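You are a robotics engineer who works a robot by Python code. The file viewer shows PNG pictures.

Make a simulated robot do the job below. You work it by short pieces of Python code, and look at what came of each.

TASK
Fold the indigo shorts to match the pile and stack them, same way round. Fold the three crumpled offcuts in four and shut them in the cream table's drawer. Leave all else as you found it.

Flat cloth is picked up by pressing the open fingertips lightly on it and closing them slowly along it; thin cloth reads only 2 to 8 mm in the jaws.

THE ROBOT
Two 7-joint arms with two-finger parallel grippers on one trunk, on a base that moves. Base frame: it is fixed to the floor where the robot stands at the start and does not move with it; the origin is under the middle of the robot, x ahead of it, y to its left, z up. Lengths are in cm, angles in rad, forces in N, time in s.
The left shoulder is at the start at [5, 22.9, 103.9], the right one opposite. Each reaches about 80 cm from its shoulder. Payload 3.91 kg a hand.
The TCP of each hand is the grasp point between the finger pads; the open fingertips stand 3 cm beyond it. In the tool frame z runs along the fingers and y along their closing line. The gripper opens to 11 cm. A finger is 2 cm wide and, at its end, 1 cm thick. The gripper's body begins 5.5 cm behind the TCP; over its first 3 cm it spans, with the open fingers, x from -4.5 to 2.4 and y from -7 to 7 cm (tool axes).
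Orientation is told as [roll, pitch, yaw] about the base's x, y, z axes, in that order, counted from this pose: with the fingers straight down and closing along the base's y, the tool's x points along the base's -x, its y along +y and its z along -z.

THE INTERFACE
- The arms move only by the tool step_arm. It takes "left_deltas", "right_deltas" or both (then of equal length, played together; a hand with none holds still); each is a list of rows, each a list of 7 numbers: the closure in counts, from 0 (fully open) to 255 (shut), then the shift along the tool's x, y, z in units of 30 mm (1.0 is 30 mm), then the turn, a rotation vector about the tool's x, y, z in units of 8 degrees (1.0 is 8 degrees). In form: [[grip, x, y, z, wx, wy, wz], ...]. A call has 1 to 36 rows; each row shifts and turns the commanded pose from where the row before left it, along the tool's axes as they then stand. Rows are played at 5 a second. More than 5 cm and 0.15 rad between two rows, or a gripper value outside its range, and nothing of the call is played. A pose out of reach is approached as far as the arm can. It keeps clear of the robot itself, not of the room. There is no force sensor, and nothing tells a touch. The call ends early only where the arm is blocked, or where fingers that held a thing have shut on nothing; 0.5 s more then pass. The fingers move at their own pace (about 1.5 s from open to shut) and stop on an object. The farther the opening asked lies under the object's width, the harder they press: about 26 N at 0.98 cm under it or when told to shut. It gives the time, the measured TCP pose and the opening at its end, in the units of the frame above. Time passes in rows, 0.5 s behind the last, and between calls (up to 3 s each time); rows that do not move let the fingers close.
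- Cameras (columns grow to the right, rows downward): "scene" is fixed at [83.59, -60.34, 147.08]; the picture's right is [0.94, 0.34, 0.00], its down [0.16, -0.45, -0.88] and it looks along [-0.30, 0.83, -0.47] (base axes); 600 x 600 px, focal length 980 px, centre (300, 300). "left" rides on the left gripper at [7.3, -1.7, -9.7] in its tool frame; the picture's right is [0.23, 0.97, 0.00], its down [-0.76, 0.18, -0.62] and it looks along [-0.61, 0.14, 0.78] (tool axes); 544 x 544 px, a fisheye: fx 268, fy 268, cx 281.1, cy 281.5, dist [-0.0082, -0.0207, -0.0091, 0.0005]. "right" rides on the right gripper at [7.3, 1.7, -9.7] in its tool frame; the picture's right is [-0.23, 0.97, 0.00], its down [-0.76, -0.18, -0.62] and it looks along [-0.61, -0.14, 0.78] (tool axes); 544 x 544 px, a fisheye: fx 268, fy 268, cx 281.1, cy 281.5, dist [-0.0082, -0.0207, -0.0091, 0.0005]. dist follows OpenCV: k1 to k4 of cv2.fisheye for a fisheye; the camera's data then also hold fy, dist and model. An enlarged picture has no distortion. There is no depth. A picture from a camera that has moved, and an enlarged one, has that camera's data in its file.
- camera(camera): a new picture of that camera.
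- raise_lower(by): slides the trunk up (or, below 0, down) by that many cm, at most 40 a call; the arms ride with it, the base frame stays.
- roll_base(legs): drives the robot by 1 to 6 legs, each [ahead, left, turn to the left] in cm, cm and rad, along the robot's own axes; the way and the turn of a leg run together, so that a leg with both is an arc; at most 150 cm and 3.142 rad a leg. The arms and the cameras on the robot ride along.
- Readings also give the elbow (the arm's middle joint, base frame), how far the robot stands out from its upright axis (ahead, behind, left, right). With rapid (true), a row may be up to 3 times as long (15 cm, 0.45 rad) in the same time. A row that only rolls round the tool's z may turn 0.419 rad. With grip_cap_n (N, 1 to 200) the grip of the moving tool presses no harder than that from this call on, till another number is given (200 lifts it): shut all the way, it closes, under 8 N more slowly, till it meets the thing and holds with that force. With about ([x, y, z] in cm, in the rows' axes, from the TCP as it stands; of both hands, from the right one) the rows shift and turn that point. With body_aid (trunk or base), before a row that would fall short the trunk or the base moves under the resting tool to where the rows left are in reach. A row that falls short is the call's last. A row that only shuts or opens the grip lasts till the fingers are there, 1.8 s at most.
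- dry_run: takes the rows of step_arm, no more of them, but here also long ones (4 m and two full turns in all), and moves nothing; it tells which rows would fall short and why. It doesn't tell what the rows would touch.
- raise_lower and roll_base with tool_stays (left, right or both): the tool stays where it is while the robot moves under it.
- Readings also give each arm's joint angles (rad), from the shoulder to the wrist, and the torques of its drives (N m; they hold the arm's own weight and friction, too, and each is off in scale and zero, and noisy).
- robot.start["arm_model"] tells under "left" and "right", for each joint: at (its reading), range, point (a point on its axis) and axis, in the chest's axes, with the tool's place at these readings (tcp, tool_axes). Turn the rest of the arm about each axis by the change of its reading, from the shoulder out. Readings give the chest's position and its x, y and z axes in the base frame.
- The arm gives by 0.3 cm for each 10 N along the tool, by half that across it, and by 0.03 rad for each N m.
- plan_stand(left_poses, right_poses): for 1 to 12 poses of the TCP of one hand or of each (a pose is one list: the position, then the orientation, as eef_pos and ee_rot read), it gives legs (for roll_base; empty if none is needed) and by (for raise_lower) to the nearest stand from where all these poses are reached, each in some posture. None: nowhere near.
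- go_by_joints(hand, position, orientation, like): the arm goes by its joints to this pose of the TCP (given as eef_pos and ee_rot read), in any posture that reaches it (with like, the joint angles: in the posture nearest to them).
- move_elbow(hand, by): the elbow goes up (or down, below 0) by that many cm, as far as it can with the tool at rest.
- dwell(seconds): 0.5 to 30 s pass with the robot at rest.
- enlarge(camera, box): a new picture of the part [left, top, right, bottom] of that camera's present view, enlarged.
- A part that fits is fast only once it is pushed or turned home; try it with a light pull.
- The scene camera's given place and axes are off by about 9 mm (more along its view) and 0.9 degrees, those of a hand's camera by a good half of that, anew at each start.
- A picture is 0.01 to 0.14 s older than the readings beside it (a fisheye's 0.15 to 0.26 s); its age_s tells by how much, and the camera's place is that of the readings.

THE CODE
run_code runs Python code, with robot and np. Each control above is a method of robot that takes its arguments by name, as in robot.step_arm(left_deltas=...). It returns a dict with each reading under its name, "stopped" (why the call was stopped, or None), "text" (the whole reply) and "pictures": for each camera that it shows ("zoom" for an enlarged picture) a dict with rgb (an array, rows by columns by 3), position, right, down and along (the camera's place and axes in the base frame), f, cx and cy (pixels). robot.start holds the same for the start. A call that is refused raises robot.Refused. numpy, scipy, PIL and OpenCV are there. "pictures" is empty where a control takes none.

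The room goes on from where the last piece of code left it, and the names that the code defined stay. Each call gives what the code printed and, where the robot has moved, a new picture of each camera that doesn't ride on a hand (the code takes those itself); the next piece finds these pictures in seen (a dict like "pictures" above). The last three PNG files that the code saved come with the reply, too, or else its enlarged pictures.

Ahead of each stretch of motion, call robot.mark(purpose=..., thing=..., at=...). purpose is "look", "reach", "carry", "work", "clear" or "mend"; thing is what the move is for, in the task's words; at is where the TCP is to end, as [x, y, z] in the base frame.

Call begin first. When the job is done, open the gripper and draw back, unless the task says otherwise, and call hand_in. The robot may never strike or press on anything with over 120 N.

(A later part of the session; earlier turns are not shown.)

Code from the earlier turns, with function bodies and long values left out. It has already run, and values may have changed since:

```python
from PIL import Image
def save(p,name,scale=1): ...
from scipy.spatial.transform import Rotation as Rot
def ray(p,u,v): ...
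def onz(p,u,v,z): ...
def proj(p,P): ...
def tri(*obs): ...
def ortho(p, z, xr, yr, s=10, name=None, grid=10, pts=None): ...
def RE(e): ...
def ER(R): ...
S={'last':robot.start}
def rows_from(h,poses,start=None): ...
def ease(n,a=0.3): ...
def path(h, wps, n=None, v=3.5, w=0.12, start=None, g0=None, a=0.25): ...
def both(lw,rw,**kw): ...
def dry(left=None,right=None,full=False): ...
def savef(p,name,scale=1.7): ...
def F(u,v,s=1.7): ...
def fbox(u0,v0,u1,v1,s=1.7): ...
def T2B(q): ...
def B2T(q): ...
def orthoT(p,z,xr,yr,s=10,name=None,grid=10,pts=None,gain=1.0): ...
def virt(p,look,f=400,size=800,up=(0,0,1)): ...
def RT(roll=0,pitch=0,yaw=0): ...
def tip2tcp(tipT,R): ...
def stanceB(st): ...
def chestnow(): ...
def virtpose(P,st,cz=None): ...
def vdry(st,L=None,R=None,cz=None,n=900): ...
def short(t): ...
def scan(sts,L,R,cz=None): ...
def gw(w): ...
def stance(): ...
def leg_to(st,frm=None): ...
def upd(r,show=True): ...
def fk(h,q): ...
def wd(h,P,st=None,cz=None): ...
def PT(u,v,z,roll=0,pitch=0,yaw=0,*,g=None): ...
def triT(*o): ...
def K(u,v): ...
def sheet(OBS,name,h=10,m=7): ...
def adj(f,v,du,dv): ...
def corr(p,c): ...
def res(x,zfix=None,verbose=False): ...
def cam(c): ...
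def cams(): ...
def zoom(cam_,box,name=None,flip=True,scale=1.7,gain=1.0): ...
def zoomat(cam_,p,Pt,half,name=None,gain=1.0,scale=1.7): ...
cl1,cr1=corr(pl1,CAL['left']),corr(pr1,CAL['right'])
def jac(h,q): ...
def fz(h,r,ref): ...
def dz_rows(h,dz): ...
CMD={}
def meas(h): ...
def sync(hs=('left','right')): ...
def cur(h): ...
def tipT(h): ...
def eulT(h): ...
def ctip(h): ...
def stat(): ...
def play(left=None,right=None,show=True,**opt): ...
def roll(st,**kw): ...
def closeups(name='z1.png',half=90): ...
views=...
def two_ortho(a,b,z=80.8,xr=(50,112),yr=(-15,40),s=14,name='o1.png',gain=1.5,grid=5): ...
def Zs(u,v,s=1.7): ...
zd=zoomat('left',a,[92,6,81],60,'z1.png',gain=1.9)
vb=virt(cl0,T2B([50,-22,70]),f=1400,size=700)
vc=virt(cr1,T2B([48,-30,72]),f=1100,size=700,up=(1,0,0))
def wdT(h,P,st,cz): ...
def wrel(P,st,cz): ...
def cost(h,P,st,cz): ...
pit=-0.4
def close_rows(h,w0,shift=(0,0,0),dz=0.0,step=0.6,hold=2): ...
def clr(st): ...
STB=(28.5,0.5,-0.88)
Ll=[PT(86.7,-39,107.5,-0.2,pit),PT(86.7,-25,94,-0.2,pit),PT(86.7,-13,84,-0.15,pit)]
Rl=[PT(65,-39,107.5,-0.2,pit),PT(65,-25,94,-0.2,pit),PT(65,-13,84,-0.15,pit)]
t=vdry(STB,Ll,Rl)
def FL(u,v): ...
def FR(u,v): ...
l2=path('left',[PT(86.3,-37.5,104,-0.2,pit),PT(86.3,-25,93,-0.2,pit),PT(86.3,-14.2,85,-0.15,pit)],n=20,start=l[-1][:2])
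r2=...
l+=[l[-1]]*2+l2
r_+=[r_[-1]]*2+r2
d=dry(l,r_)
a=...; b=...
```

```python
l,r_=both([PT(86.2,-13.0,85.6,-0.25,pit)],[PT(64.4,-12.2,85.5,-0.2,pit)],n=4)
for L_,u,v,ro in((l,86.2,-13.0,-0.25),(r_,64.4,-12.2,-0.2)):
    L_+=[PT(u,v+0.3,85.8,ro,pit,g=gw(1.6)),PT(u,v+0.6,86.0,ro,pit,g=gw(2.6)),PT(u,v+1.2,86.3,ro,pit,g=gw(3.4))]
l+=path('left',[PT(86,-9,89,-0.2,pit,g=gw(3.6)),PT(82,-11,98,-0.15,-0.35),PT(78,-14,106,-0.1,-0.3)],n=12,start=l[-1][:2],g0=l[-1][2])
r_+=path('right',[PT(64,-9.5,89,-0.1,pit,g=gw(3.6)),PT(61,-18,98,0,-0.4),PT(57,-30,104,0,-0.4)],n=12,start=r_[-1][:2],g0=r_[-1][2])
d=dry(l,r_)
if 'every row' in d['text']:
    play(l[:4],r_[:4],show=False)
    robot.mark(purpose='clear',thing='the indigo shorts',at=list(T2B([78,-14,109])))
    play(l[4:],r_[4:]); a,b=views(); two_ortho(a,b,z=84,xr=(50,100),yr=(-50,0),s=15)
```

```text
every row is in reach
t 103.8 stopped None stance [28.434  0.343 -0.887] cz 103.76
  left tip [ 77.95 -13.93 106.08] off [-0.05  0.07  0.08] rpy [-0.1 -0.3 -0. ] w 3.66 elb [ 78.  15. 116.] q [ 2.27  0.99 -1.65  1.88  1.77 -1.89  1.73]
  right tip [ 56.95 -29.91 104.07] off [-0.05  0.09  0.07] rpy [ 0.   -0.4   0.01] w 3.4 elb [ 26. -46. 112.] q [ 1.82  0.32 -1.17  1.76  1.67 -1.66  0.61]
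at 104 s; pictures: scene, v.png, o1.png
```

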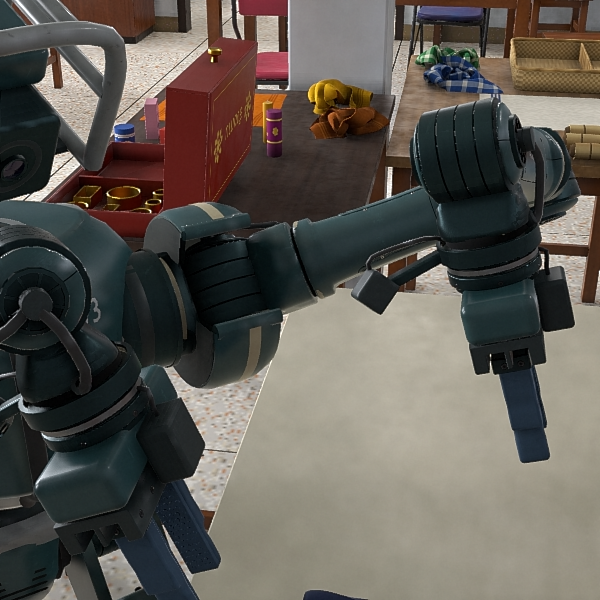

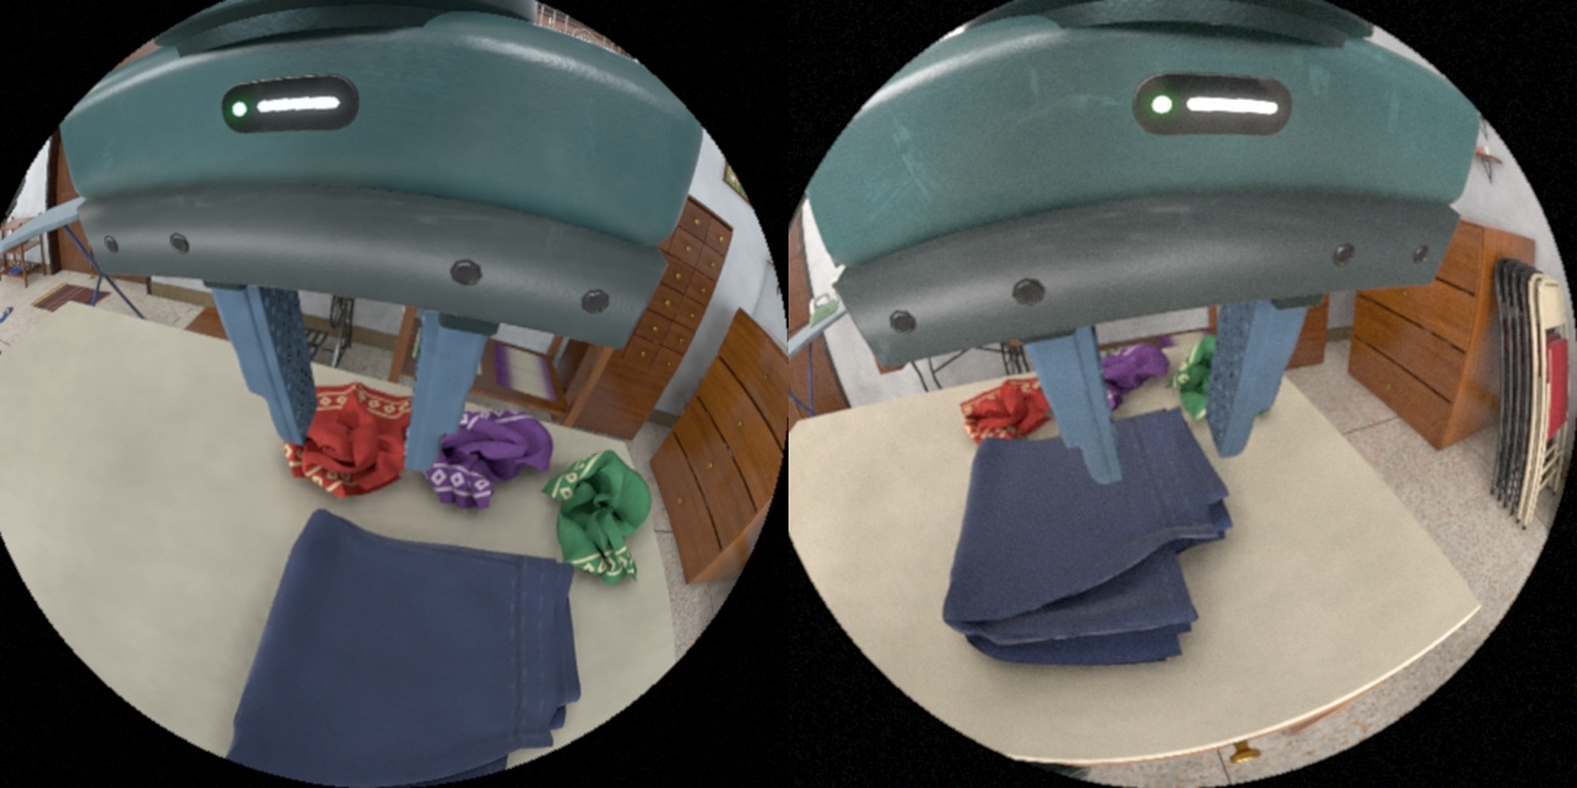

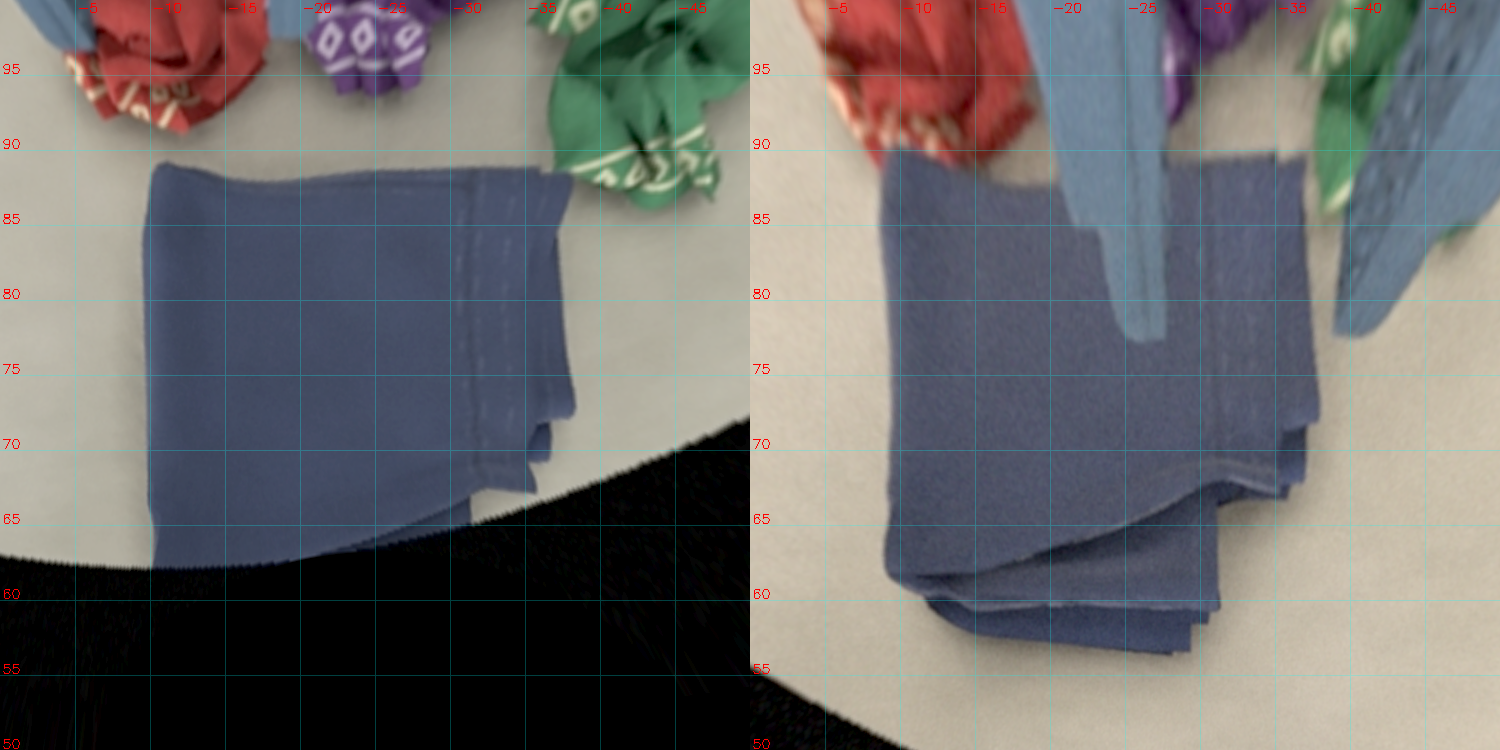

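```python
zs_=zoomat('right',b,[68,-22,84],100,'z1.png',gain=1.8)
zr=zoomat('left',a,[104,-9,82],62,'z2.png',gain=1.2)
zg=zoomat('left',a,[104,-36,82],80,'z3.png',gain=1.2)
```

```text
at 104 s; pictures: z1.png, z2.png, z3.png
```

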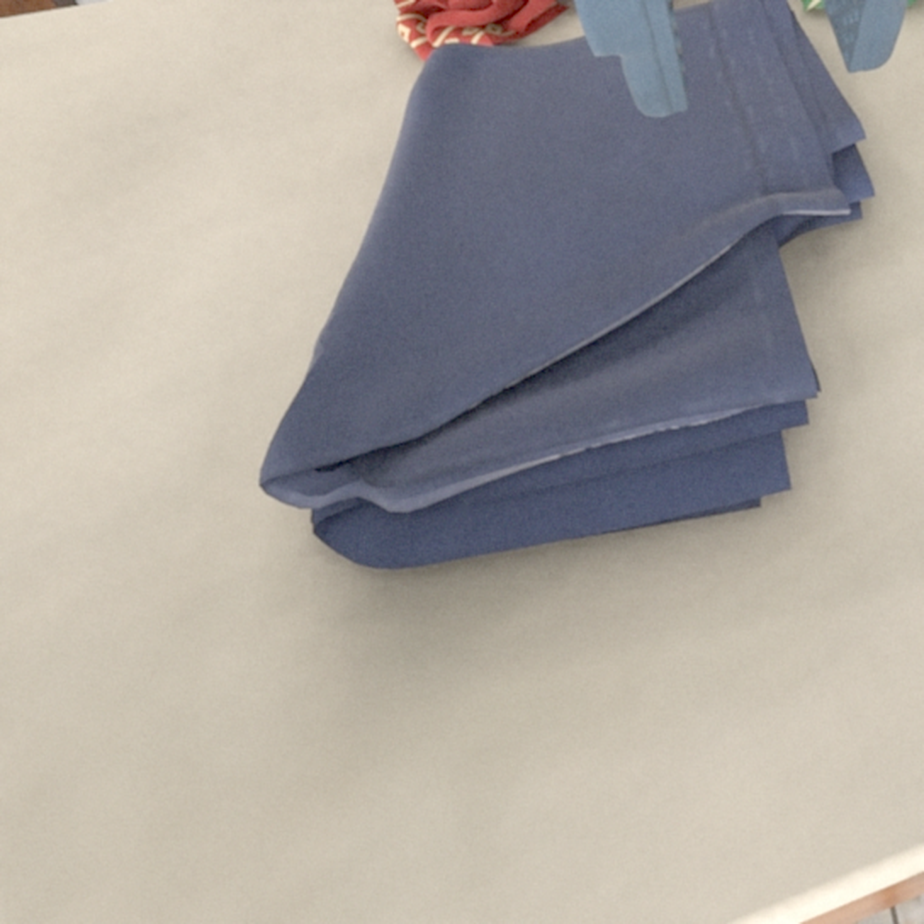

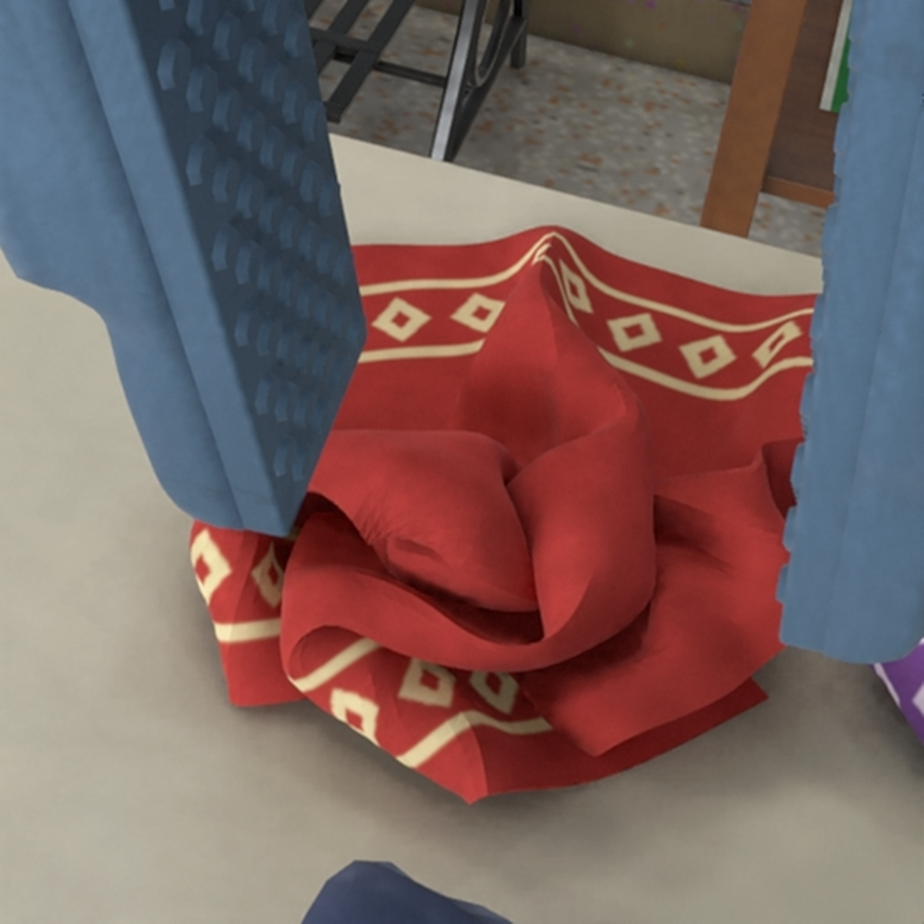

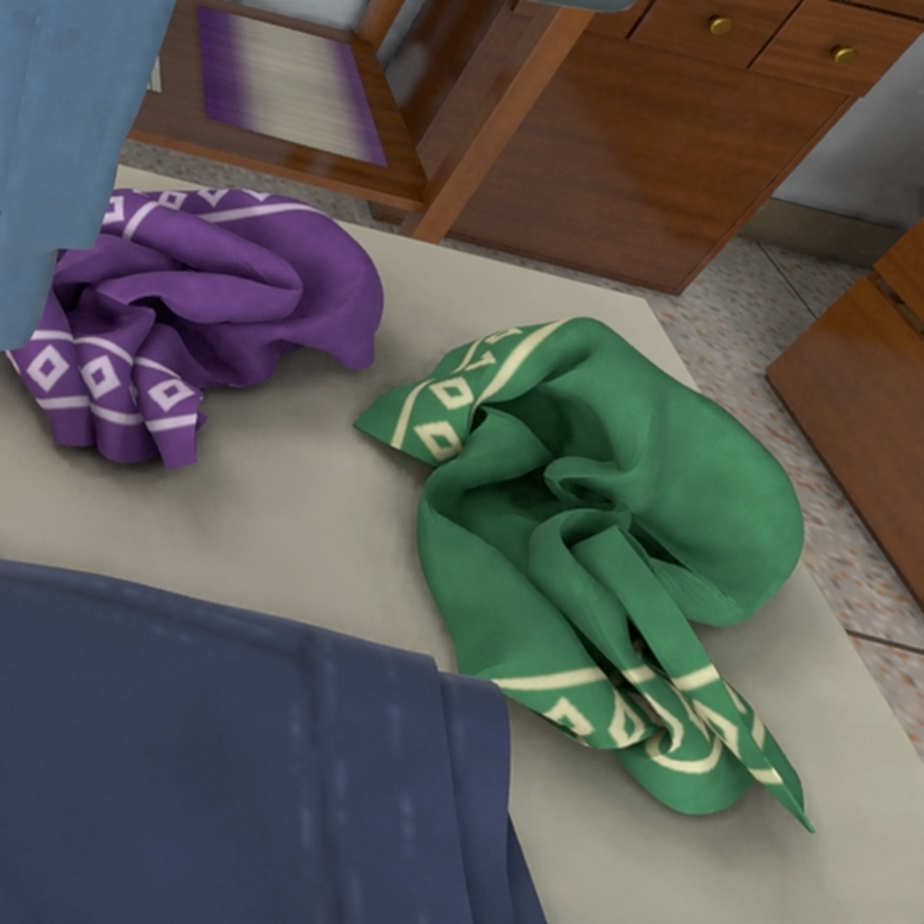

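```python
zk=zoomat('right',b,[47.3,-32.7,70.3],28,'z1.png',gain=1.3)
print(triT((b,*FR(1243,755)),(vb,434,241),(vc,402,358)))
vk=virt(zk,T2B([47.3,-32.7,70.3]),f=3000,size=800,up=T2B([1,0,0])); Image.fromarray(vk['rgb']).save('z2.png')
print(B2T(zk['position']))
```

```text
(array([ 47.23, -32.58,  70.38]), [0.15, 0.03, 0.17])
[ 45.98639881 -28.40252485 112.79839871]
at 104 s; pictures: z1.png, z2.png
```

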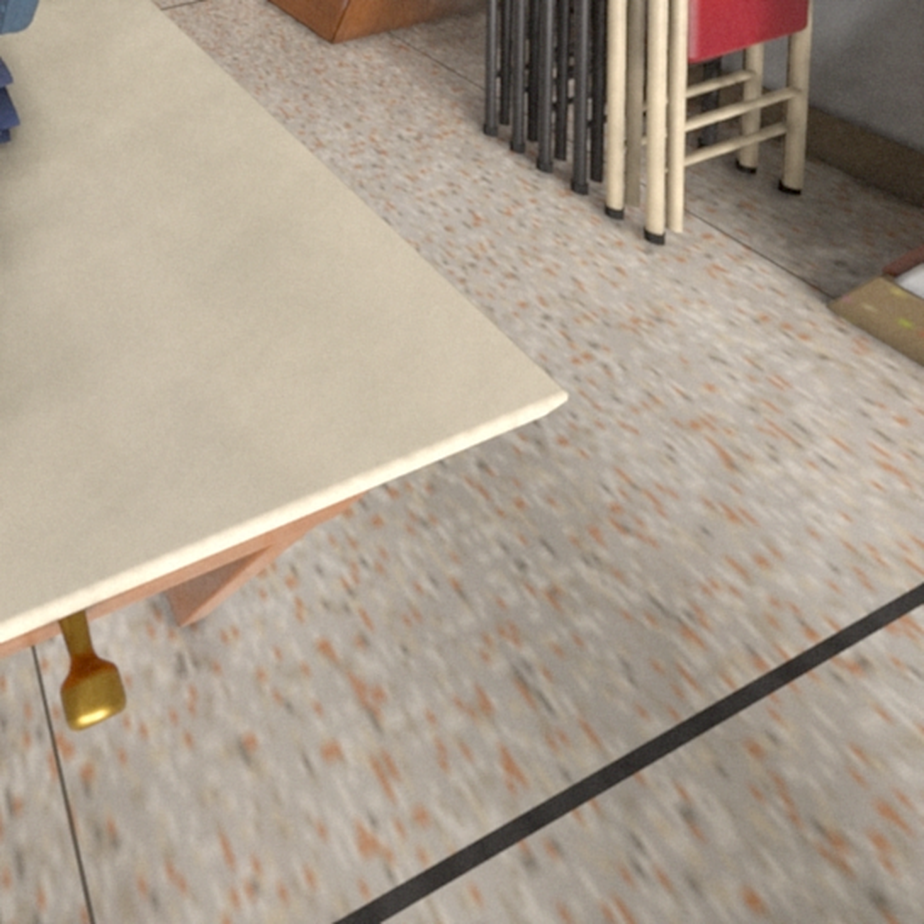

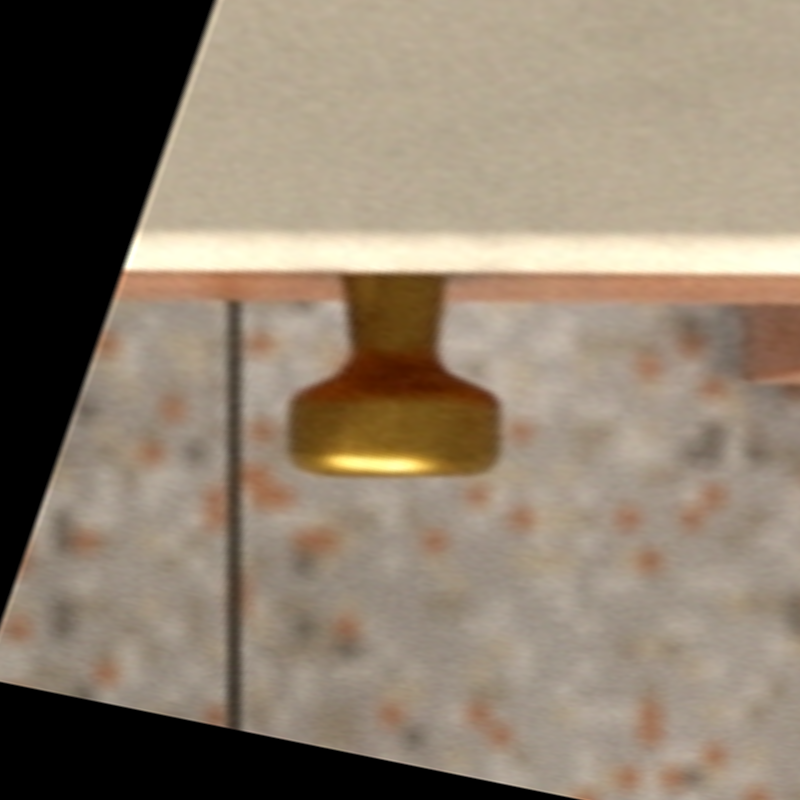

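```python
def PC(u,v,z,roll=0,pitch=0,yaw=0,*,g=None,back=1.5):
    # pose whose pad point `back` cm behind the fingertips is at (u,v,z)
    R=RT(roll,pitch,yaw); return (T2B([u,v,z])-(3-back)*R.apply([0,0,1]),R,g)
for kp in(-0.7,-0.9):
  Rk=[PC(40,-32.6,90,0,kp),PC(41,-32.6,75,0,kp),PC(46.8,-32.6,70.4,0,kp),PC(38,-32.6,70.4,0,kp),PC(29,-32.6,70.4,0,kp),PC(20,-32.6,70.4,0,kp)]
  print(kp); scan([(32,13,0.1),(32,13,-0.2),(32,13,-0.5),(30,13,-0.88)],None,Rk)
```

```text
-0.7
(32, 13, 0.1) right hand would fall short: row 1, 2, 3, 4, 5, 6 (row 1: joint 4 at its end (1 is at the shoulder); short by 43.9 cm and 0.698 rad
(32, 13, -0.2) right hand would fall short: row 1, 2, 3, 4, 5, 6 (row 1: joint 4 at its end (1 is at the shoulder); short by 32.9 cm and 0.454 rad
(32, 13, -0.5) right hand would fall short: row 1, 2, 3, 4, 5, 6 (row 1: joint 4 at its end (1 is at the shoulder); short by 18.1 cm and 0.192 rad
(30, 13, -0.88) every row is in reach
-0.9
(32, 13, 0.1) right hand would fall short: row 1, 2, 3, 4, 5, 6 (row 1: joint 4 at its end (1 is at the shoulder); short by 45.3 cm and 0.785 rad
(32, 13, -0.2) right hand would fall short: row 1, 2, 3, 4, 5, 6 (row 1: joint 4 at its end (1 is at the shoulder); short by 34.9 cm and 0.541 rad
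(32, 13, -0.5) right hand would fall short: row 1, 2, 3, 4, 5, 6 (row 1: joint 4 at its end (1 is at the shoulder); short by 21.8 cm and 0.314 rad
(30, 13, -0.88) every row is in reach
at 104 s; pictures: scene
```

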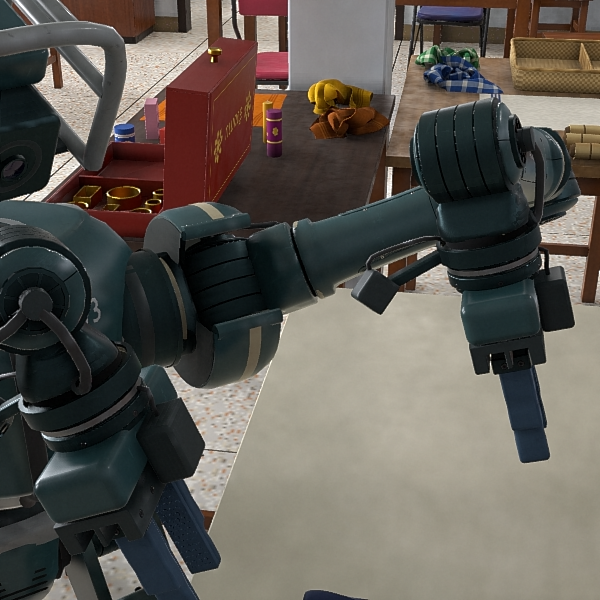

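```python
robot.mark(purpose='reach',thing="the cream table's drawer knob",at=list(PC(46.8,-32.6,70.4,0,-0.8)[0]))
roll((30,13,-0.88))
kp=-0.8
r_=path('right',[PC(44,-27,95,0,-0.6,g=gw(5)),PC(42.5,-32.6,75,0,kp,g=gw(5.5))]); d=dry(None,r_)
if 'every row' in d['text']:
    play(None,r_); a,b=views()
    zk2=zoomat('right',b,[46.8,-32.6,70.4],80,'z1.png',gain=1.3)
```

```text
t 108.8 stopped stopped in leg 1: the robot was blocked (the scanner: something stands in the base's way); the commanded pose is now the measured one stance [29.529  9.39  -0.885] cz 103.77
  left tip [ 79.11  -4.8  106.04] off [0. 0. 0.] rpy [-0.1 -0.3  0. ] w 3.66 elb [ 79.  25. 116.] q [ 2.26  0.99 -1.65  1.88  1.77 -1.89  1.73]
  right tip [ 58.1  -20.85 104.03] off [0. 0. 0.] rpy [-0.   -0.4   0.01] w 3.4 elb [ 27. -36. 112.] q [ 1.82  0.32 -1.17  1.76  1.67 -1.66  0.61]
time: 108.8
left_eef_pos: [77.63, 10.58, 108.89]
left_ee_rot: [-0.099, -0.304, 0.195]
left_grip_width: 3.66
left_joint angles: [2.265, 0.99, -1.648, 1.88, 1.77, -1.894, 1.731]
left_joint torques: [12.03, -3.96, 4.68, -3.38, -0.2, -0.17, 0.01]
left_elbow: [72.6, 39.19, 115.59]
right_eef_pos: [59.87, -9.55, 106.79]
right_ee_rot: [-0.002, -0.402, 0.201]
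right_grip_width: 3.4
right_joint angles: [1.81
every row is in reach
t 112.1 stopped None stance [29.49   9.398 -0.885] cz 103.63
  left tip [ 79.11  -4.8  106.03] off [ 0.    0.   -0.01] rpy [-0.1 -0.3  0. ] w 3.66 elb [ 79.  25. 116.] q [ 2.27  0.99 -1.65  1.87  1.77 -1.9   1.73]
  right tip [ 43.53 -32.52  73.9 ] off [-0.05  0.08 -0.05] rpy [ 0.  -0.8 -0. ] w 5.4 elb [ -1. -34.  96.] q [ 0.86  1.24 -1.34  2.23  0.96 -0.57  0.22]
at 112 s; pictures: scene, v.png, z1.png
```

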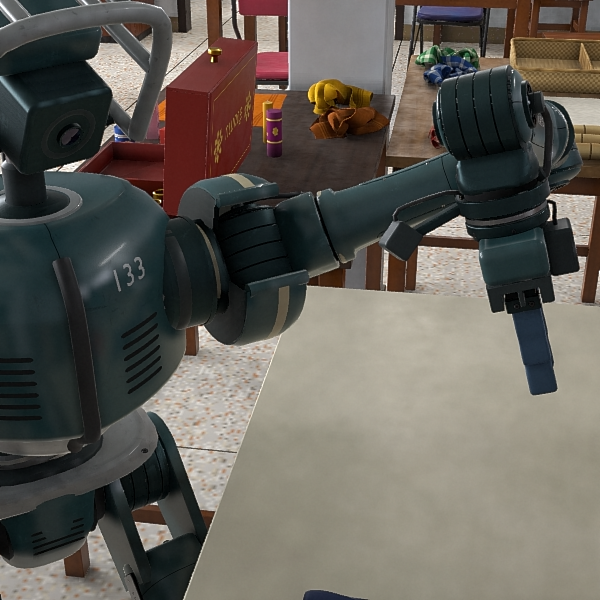

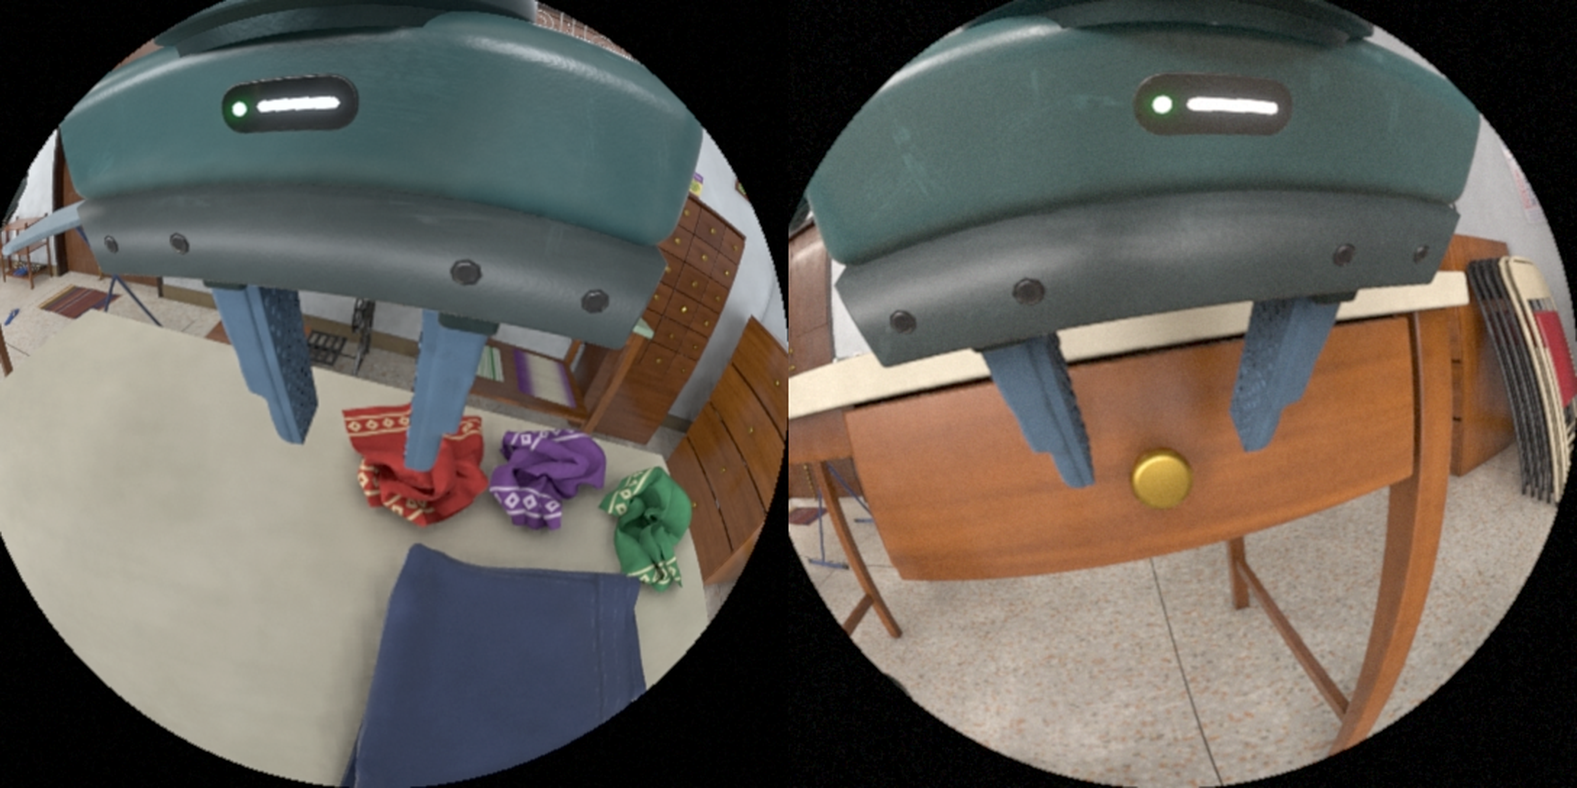

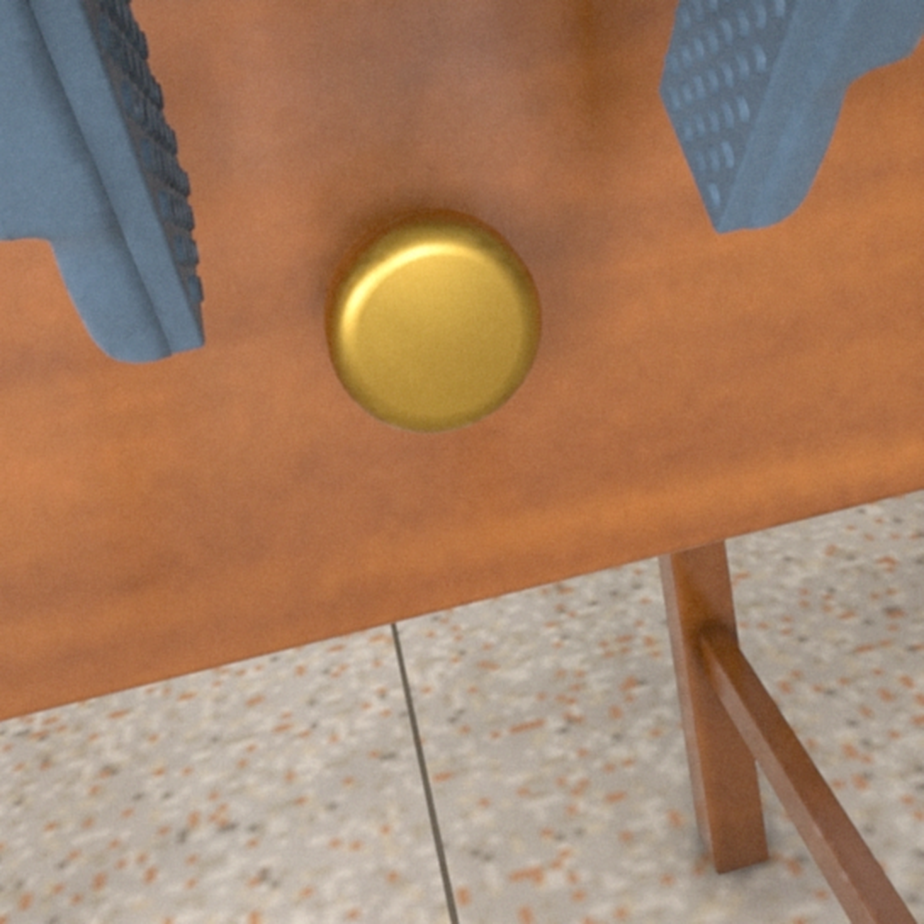

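```python
X,e=triT((zk2,*F(433,321)),(vk,394,432)); print(X,e)
r_=path('right',[PC(X[0]+0.1,X[1],X[2],0,kp,back=1.3)],n=5); d=dry(None,r_)
if 'every row' in d['text']:
    play(None,r_,show=False)
    r=play(None,[(CMD['right'][0],CMD['right'][1],255)])
    b=cam('right'); zoomat('right',b,X,90,'z1.png')
    print(r['right_joint torques'])
```

```text
[ 46.82 -32.47  71.45] [0.03, 0.03]
every row is in reach
t 114.3 stopped None stance [29.49   9.398 -0.885] cz 103.63
  left tip [ 79.11  -4.8  106.04] off [0. 0. 0.] rpy [-0.1 -0.3  0. ] w 3.66 elb [ 79.  25. 116.] q [ 2.27  0.99 -1.65  1.87  1.77 -1.9   1.73]
  right tip [ 47.8  -32.46  70.48] off [-0.05  0.01 -0.07] rpy [-0.  -0.8 -0. ] w 2.96 elb [  3. -35.  92.] q [ 0.82  1.06 -1.34  2.09  0.84 -0.6   0.28]
[9.42, 5.95, 5.07, 3.08, -0.05, 0.69, 0.21]
at 114 s; pictures: scene, z1.png
```

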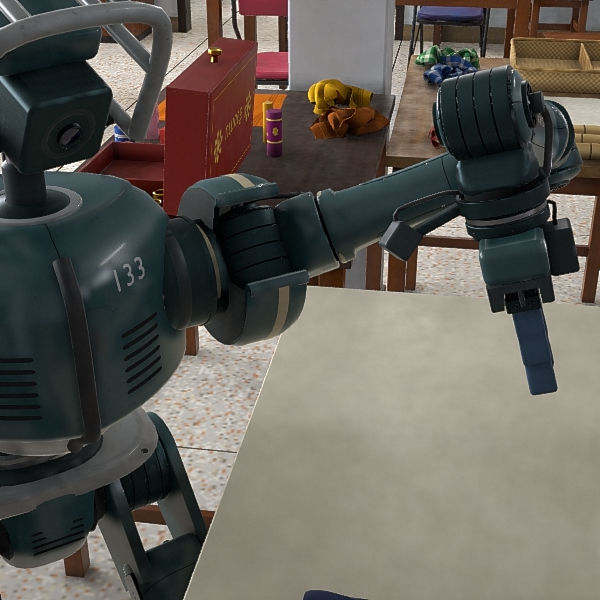

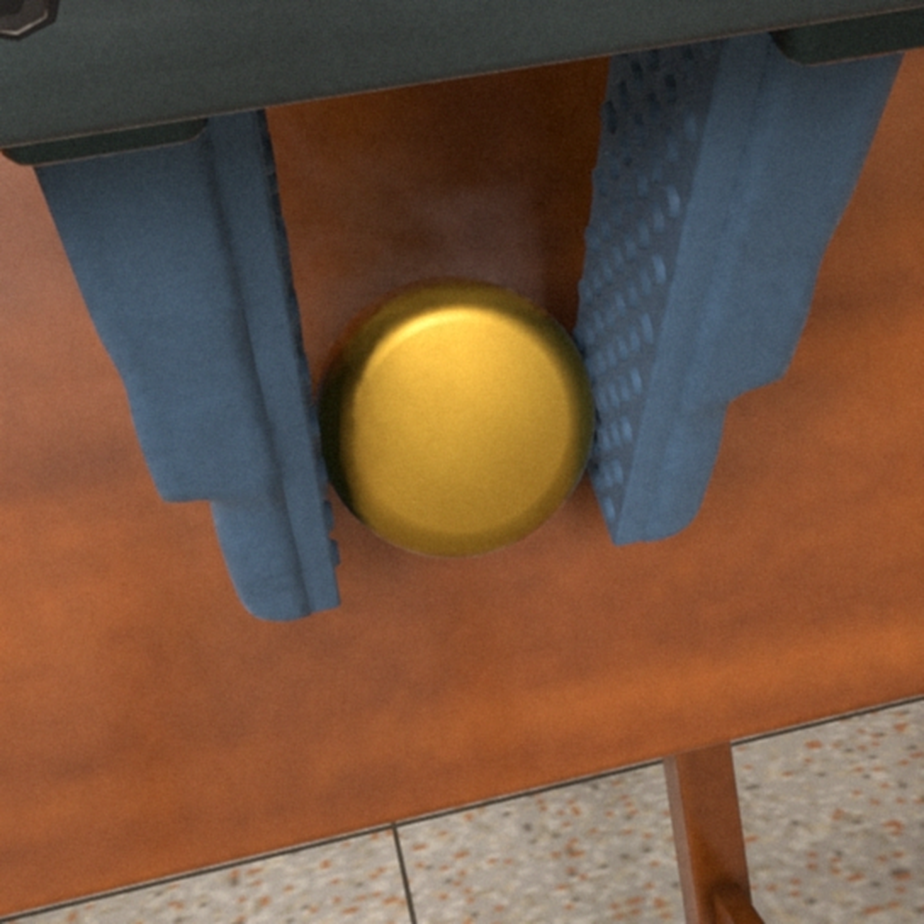

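```python
KN=X.copy()
def fdir(h,r,ref,dT):
    J=jac(h,r[h+'_joint angles']); dt=np.array(r[h+'_joint torques'])-np.array(ref[h+'_joint torques'])
    c,hh=chestnow(); d=Rot.from_euler('z',-hh).apply(T2B(np.array(dT,float))); j=d@J[:3]
    return round(float((j@dt)/(j@j)),1)
robot.mark(purpose='work',thing="the cream table's drawer: pull it open",at=list(PC(KN[0]-25,KN[1],KN[2],0,kp,back=1.3)[0]))
ref=S['last']
r=play(None,path('right',[PC(KN[0]-1.9,KN[1],KN[2],0,kp,back=1.3)],n=4)); print(fdir('right',r,ref,[-1,0,0]))
if abs(tipT('right')-ctip('right')).max()<0.5 and r['right_grip_width']>2.7:
    r_=path('right',[PC(KN[0]-20,KN[1],KN[2],0,kp,back=1.3)],v=2); d=dry(None,r_)
    if 'every row' in d['text']:
        r=play(None,r_); a,b=views()
```

```text
t 115.4 stopped None stance [29.506  9.375 -0.885] cz 103.63
  left tip [ 79.13  -4.81 106.03] off [ 0.02 -0.01 -0.01] rpy [-0.1 -0.3  0. ] w 3.66 elb [ 79.  25. 116.] q [ 2.27  0.99 -1.65  1.87  1.77 -1.9   1.73]
  right tip [ 45.97 -32.46  70.5 ] off [ 0.12  0.01 -0.04] rpy [ 0.  -0.8 -0. ] w 2.96 elb [  1. -35.  93.] q [ 0.8   1.12 -1.34  2.13  0.85 -0.56  0.27]
1.8
every row is in reach
t 118.1 stopped None stance [29.492  9.357 -0.885] cz 103.63
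  left tip [ 79.11  -4.84 106.03] off [ 0.   -0.04 -0.01] rpy [-0.1 -0.3  0. ] w 3.66 elb [ 79.  25. 116.] q [ 2.27  0.99 -1.65  1.87  1.77 -1.9   1.73]
  right tip [ 27.92 -32.47  70.41] off [ 0.17  0.   -0.13] rpy [ 0.  -0.8 -0. ] w 2.96 elb [-10. -27. 106.] q [ 0.72  1.71 -1.55  2.26  1.94 -0.14 -0.98]
at 118 s; pictures: scene, v.png
```

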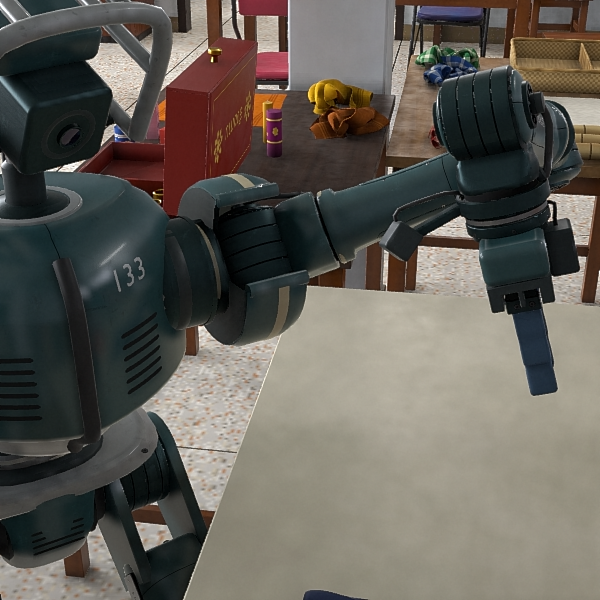

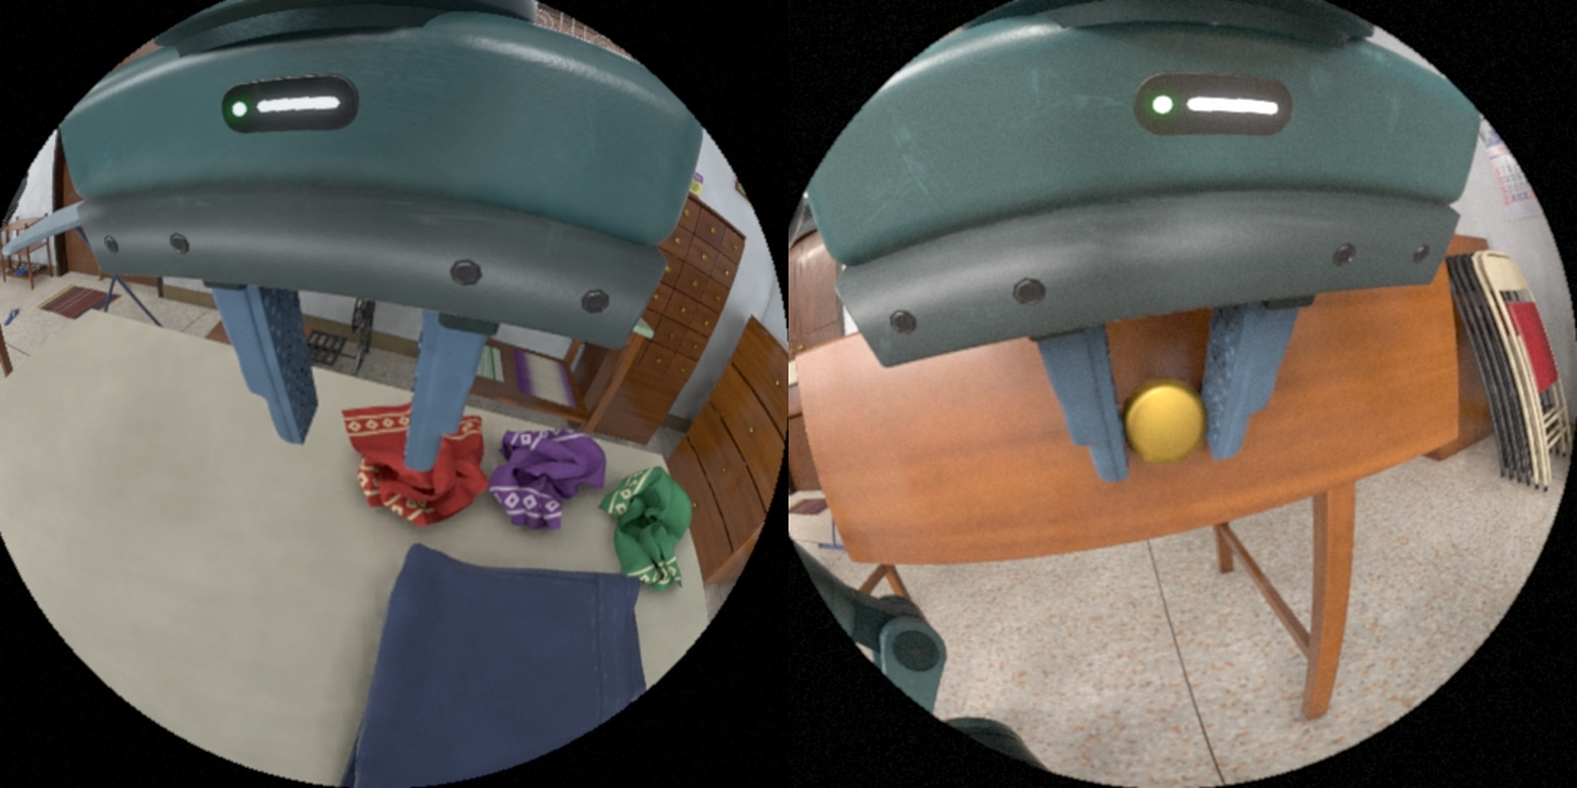

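```python
for dd in(24,28):
    ref=S['last']
    r_=path('right',[PC(KN[0]-dd,KN[1],KN[2],0,kp,back=1.3)],n=5); d=dry(None,r_)
    if 'every row' not in d['text']: break
    r=play(None,r_); f=fdir('right',r,ref,[-1,0,0]); print(f)
    if abs(tipT('right')-ctip('right')).max()>0.4 or r['right_grip_width']<2.8 or f>8: break
b=cam('right'); savef(b,'r.png',1.3)
```

```text
every row is in reach
t 119.4 stopped None stance [29.504  9.365 -0.885] cz 103.63
  left tip [ 79.13  -4.82 106.02] off [ 0.02 -0.02 -0.02] rpy [-0.1 -0.3  0. ] w 3.66 elb [ 79.  25. 116.] q [ 2.27  0.99 -1.65  1.87  1.77 -1.9   1.73]
  right tip [ 24.16 -32.49  70.42] off [ 0.41 -0.02 -0.13] rpy [ 0.  -0.8 -0. ] w 2.96 elb [-12. -24. 106.] q [ 1.02  1.82 -1.87  2.24  2.35 -0.23 -1.48]
6.4
at 119 s; pictures: scene, r.png
```

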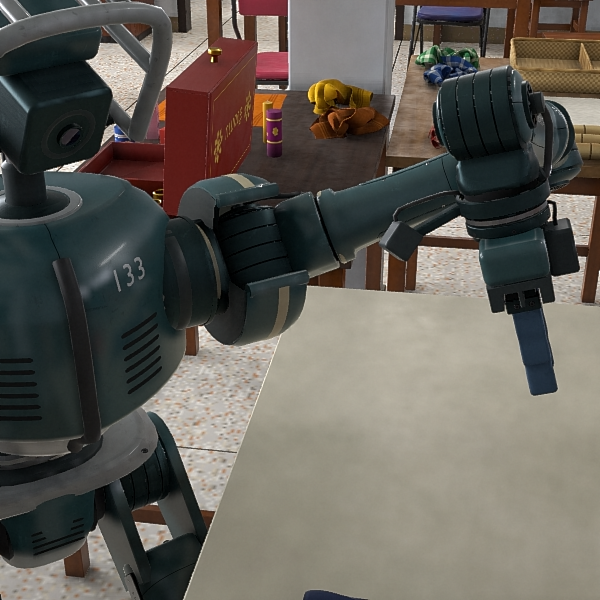

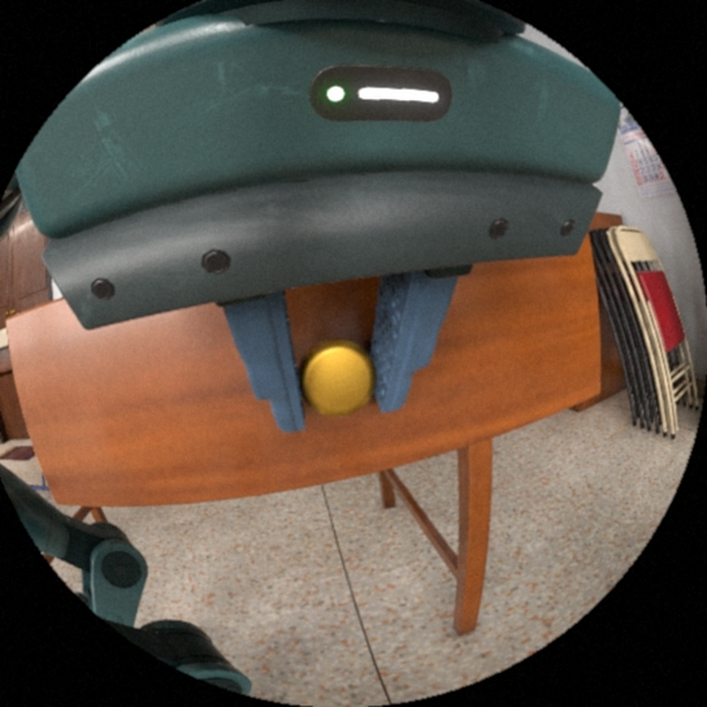

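```python
print('A',triT((a,*FL(342,410)),(zd,*F(499,95)),(cr1,*F(272,572))))
zA=zoomat('left',a,[107,-3,80.5],45,'z1.png',gain=1.2)
p0=PC(KN[0]-23.6,KN[1],KN[2],0,kp,back=1.3,g=255)
r_=[p0,(p0[0]+[0,0,0.03],p0[1],gw(4)),(p0[0]+[0,0,0.06],p0[1],gw(5)),(p0[0]+[0,0,0.2],p0[1],gw(5.5))]
r_+=path('right',[PC(19.5,-32.5,76,0,-0.75),PC(24,-32,88,0,-0.45),PT(39,-30,98,0,-0.1,g=gw(3.6))],start=r_[-1][:2],g0=r_[-1][2])
l=path('left',[PT(107,-0.5,87,0,-0.45,-0.1,g=gw(3.0))],n=len(r_))
d=dry(l,r_)
if 'every row' in d['text']:
    robot.mark(purpose='reach',thing='the red offcut: a corner',at=list(T2B([107,-0.5,83])))
    play(l,r_); a,b=views()
    zA2=zoomat('left',a,[107,-1,80.5],70,gain=1.2)
    A_=orthoT([a,zA2],80.3,(96,118),(-12,10),s=30,grid=2); B_=orthoT(b,66,(20,60),(-55,-11),s=15,grid=5)
    Image.fromarray(np.hstack([A_[:600],B_])).save('o1.png')
```

```text
A (array([111.86,   1.07,  78.7 ]), [0.54, 0.23, 0.55])
every row is in reach
t 123.9 stopped None stance [29.537  9.379 -0.885] cz 103.82
  left tip [107.02  -0.48  86.97] off [ 0.02  0.02 -0.03] rpy [-0.   -0.45 -0.1 ] w 3.07 elb [ 81.  26. 107.] q [ 1.84  1.12 -1.87  1.3   1.33 -1.29  1.  ]
  right tip [ 39.   -29.93  97.95] off [-0.    0.07 -0.05] rpy [ 0.   -0.1  -0.01] w 3.51 elb [  7. -30. 126.] q [-0.41  2.44  0.76  2.08  2.33 -1.23  0.04]
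at 124 s; pictures: scene, z1.png, v.png, o1.png
```

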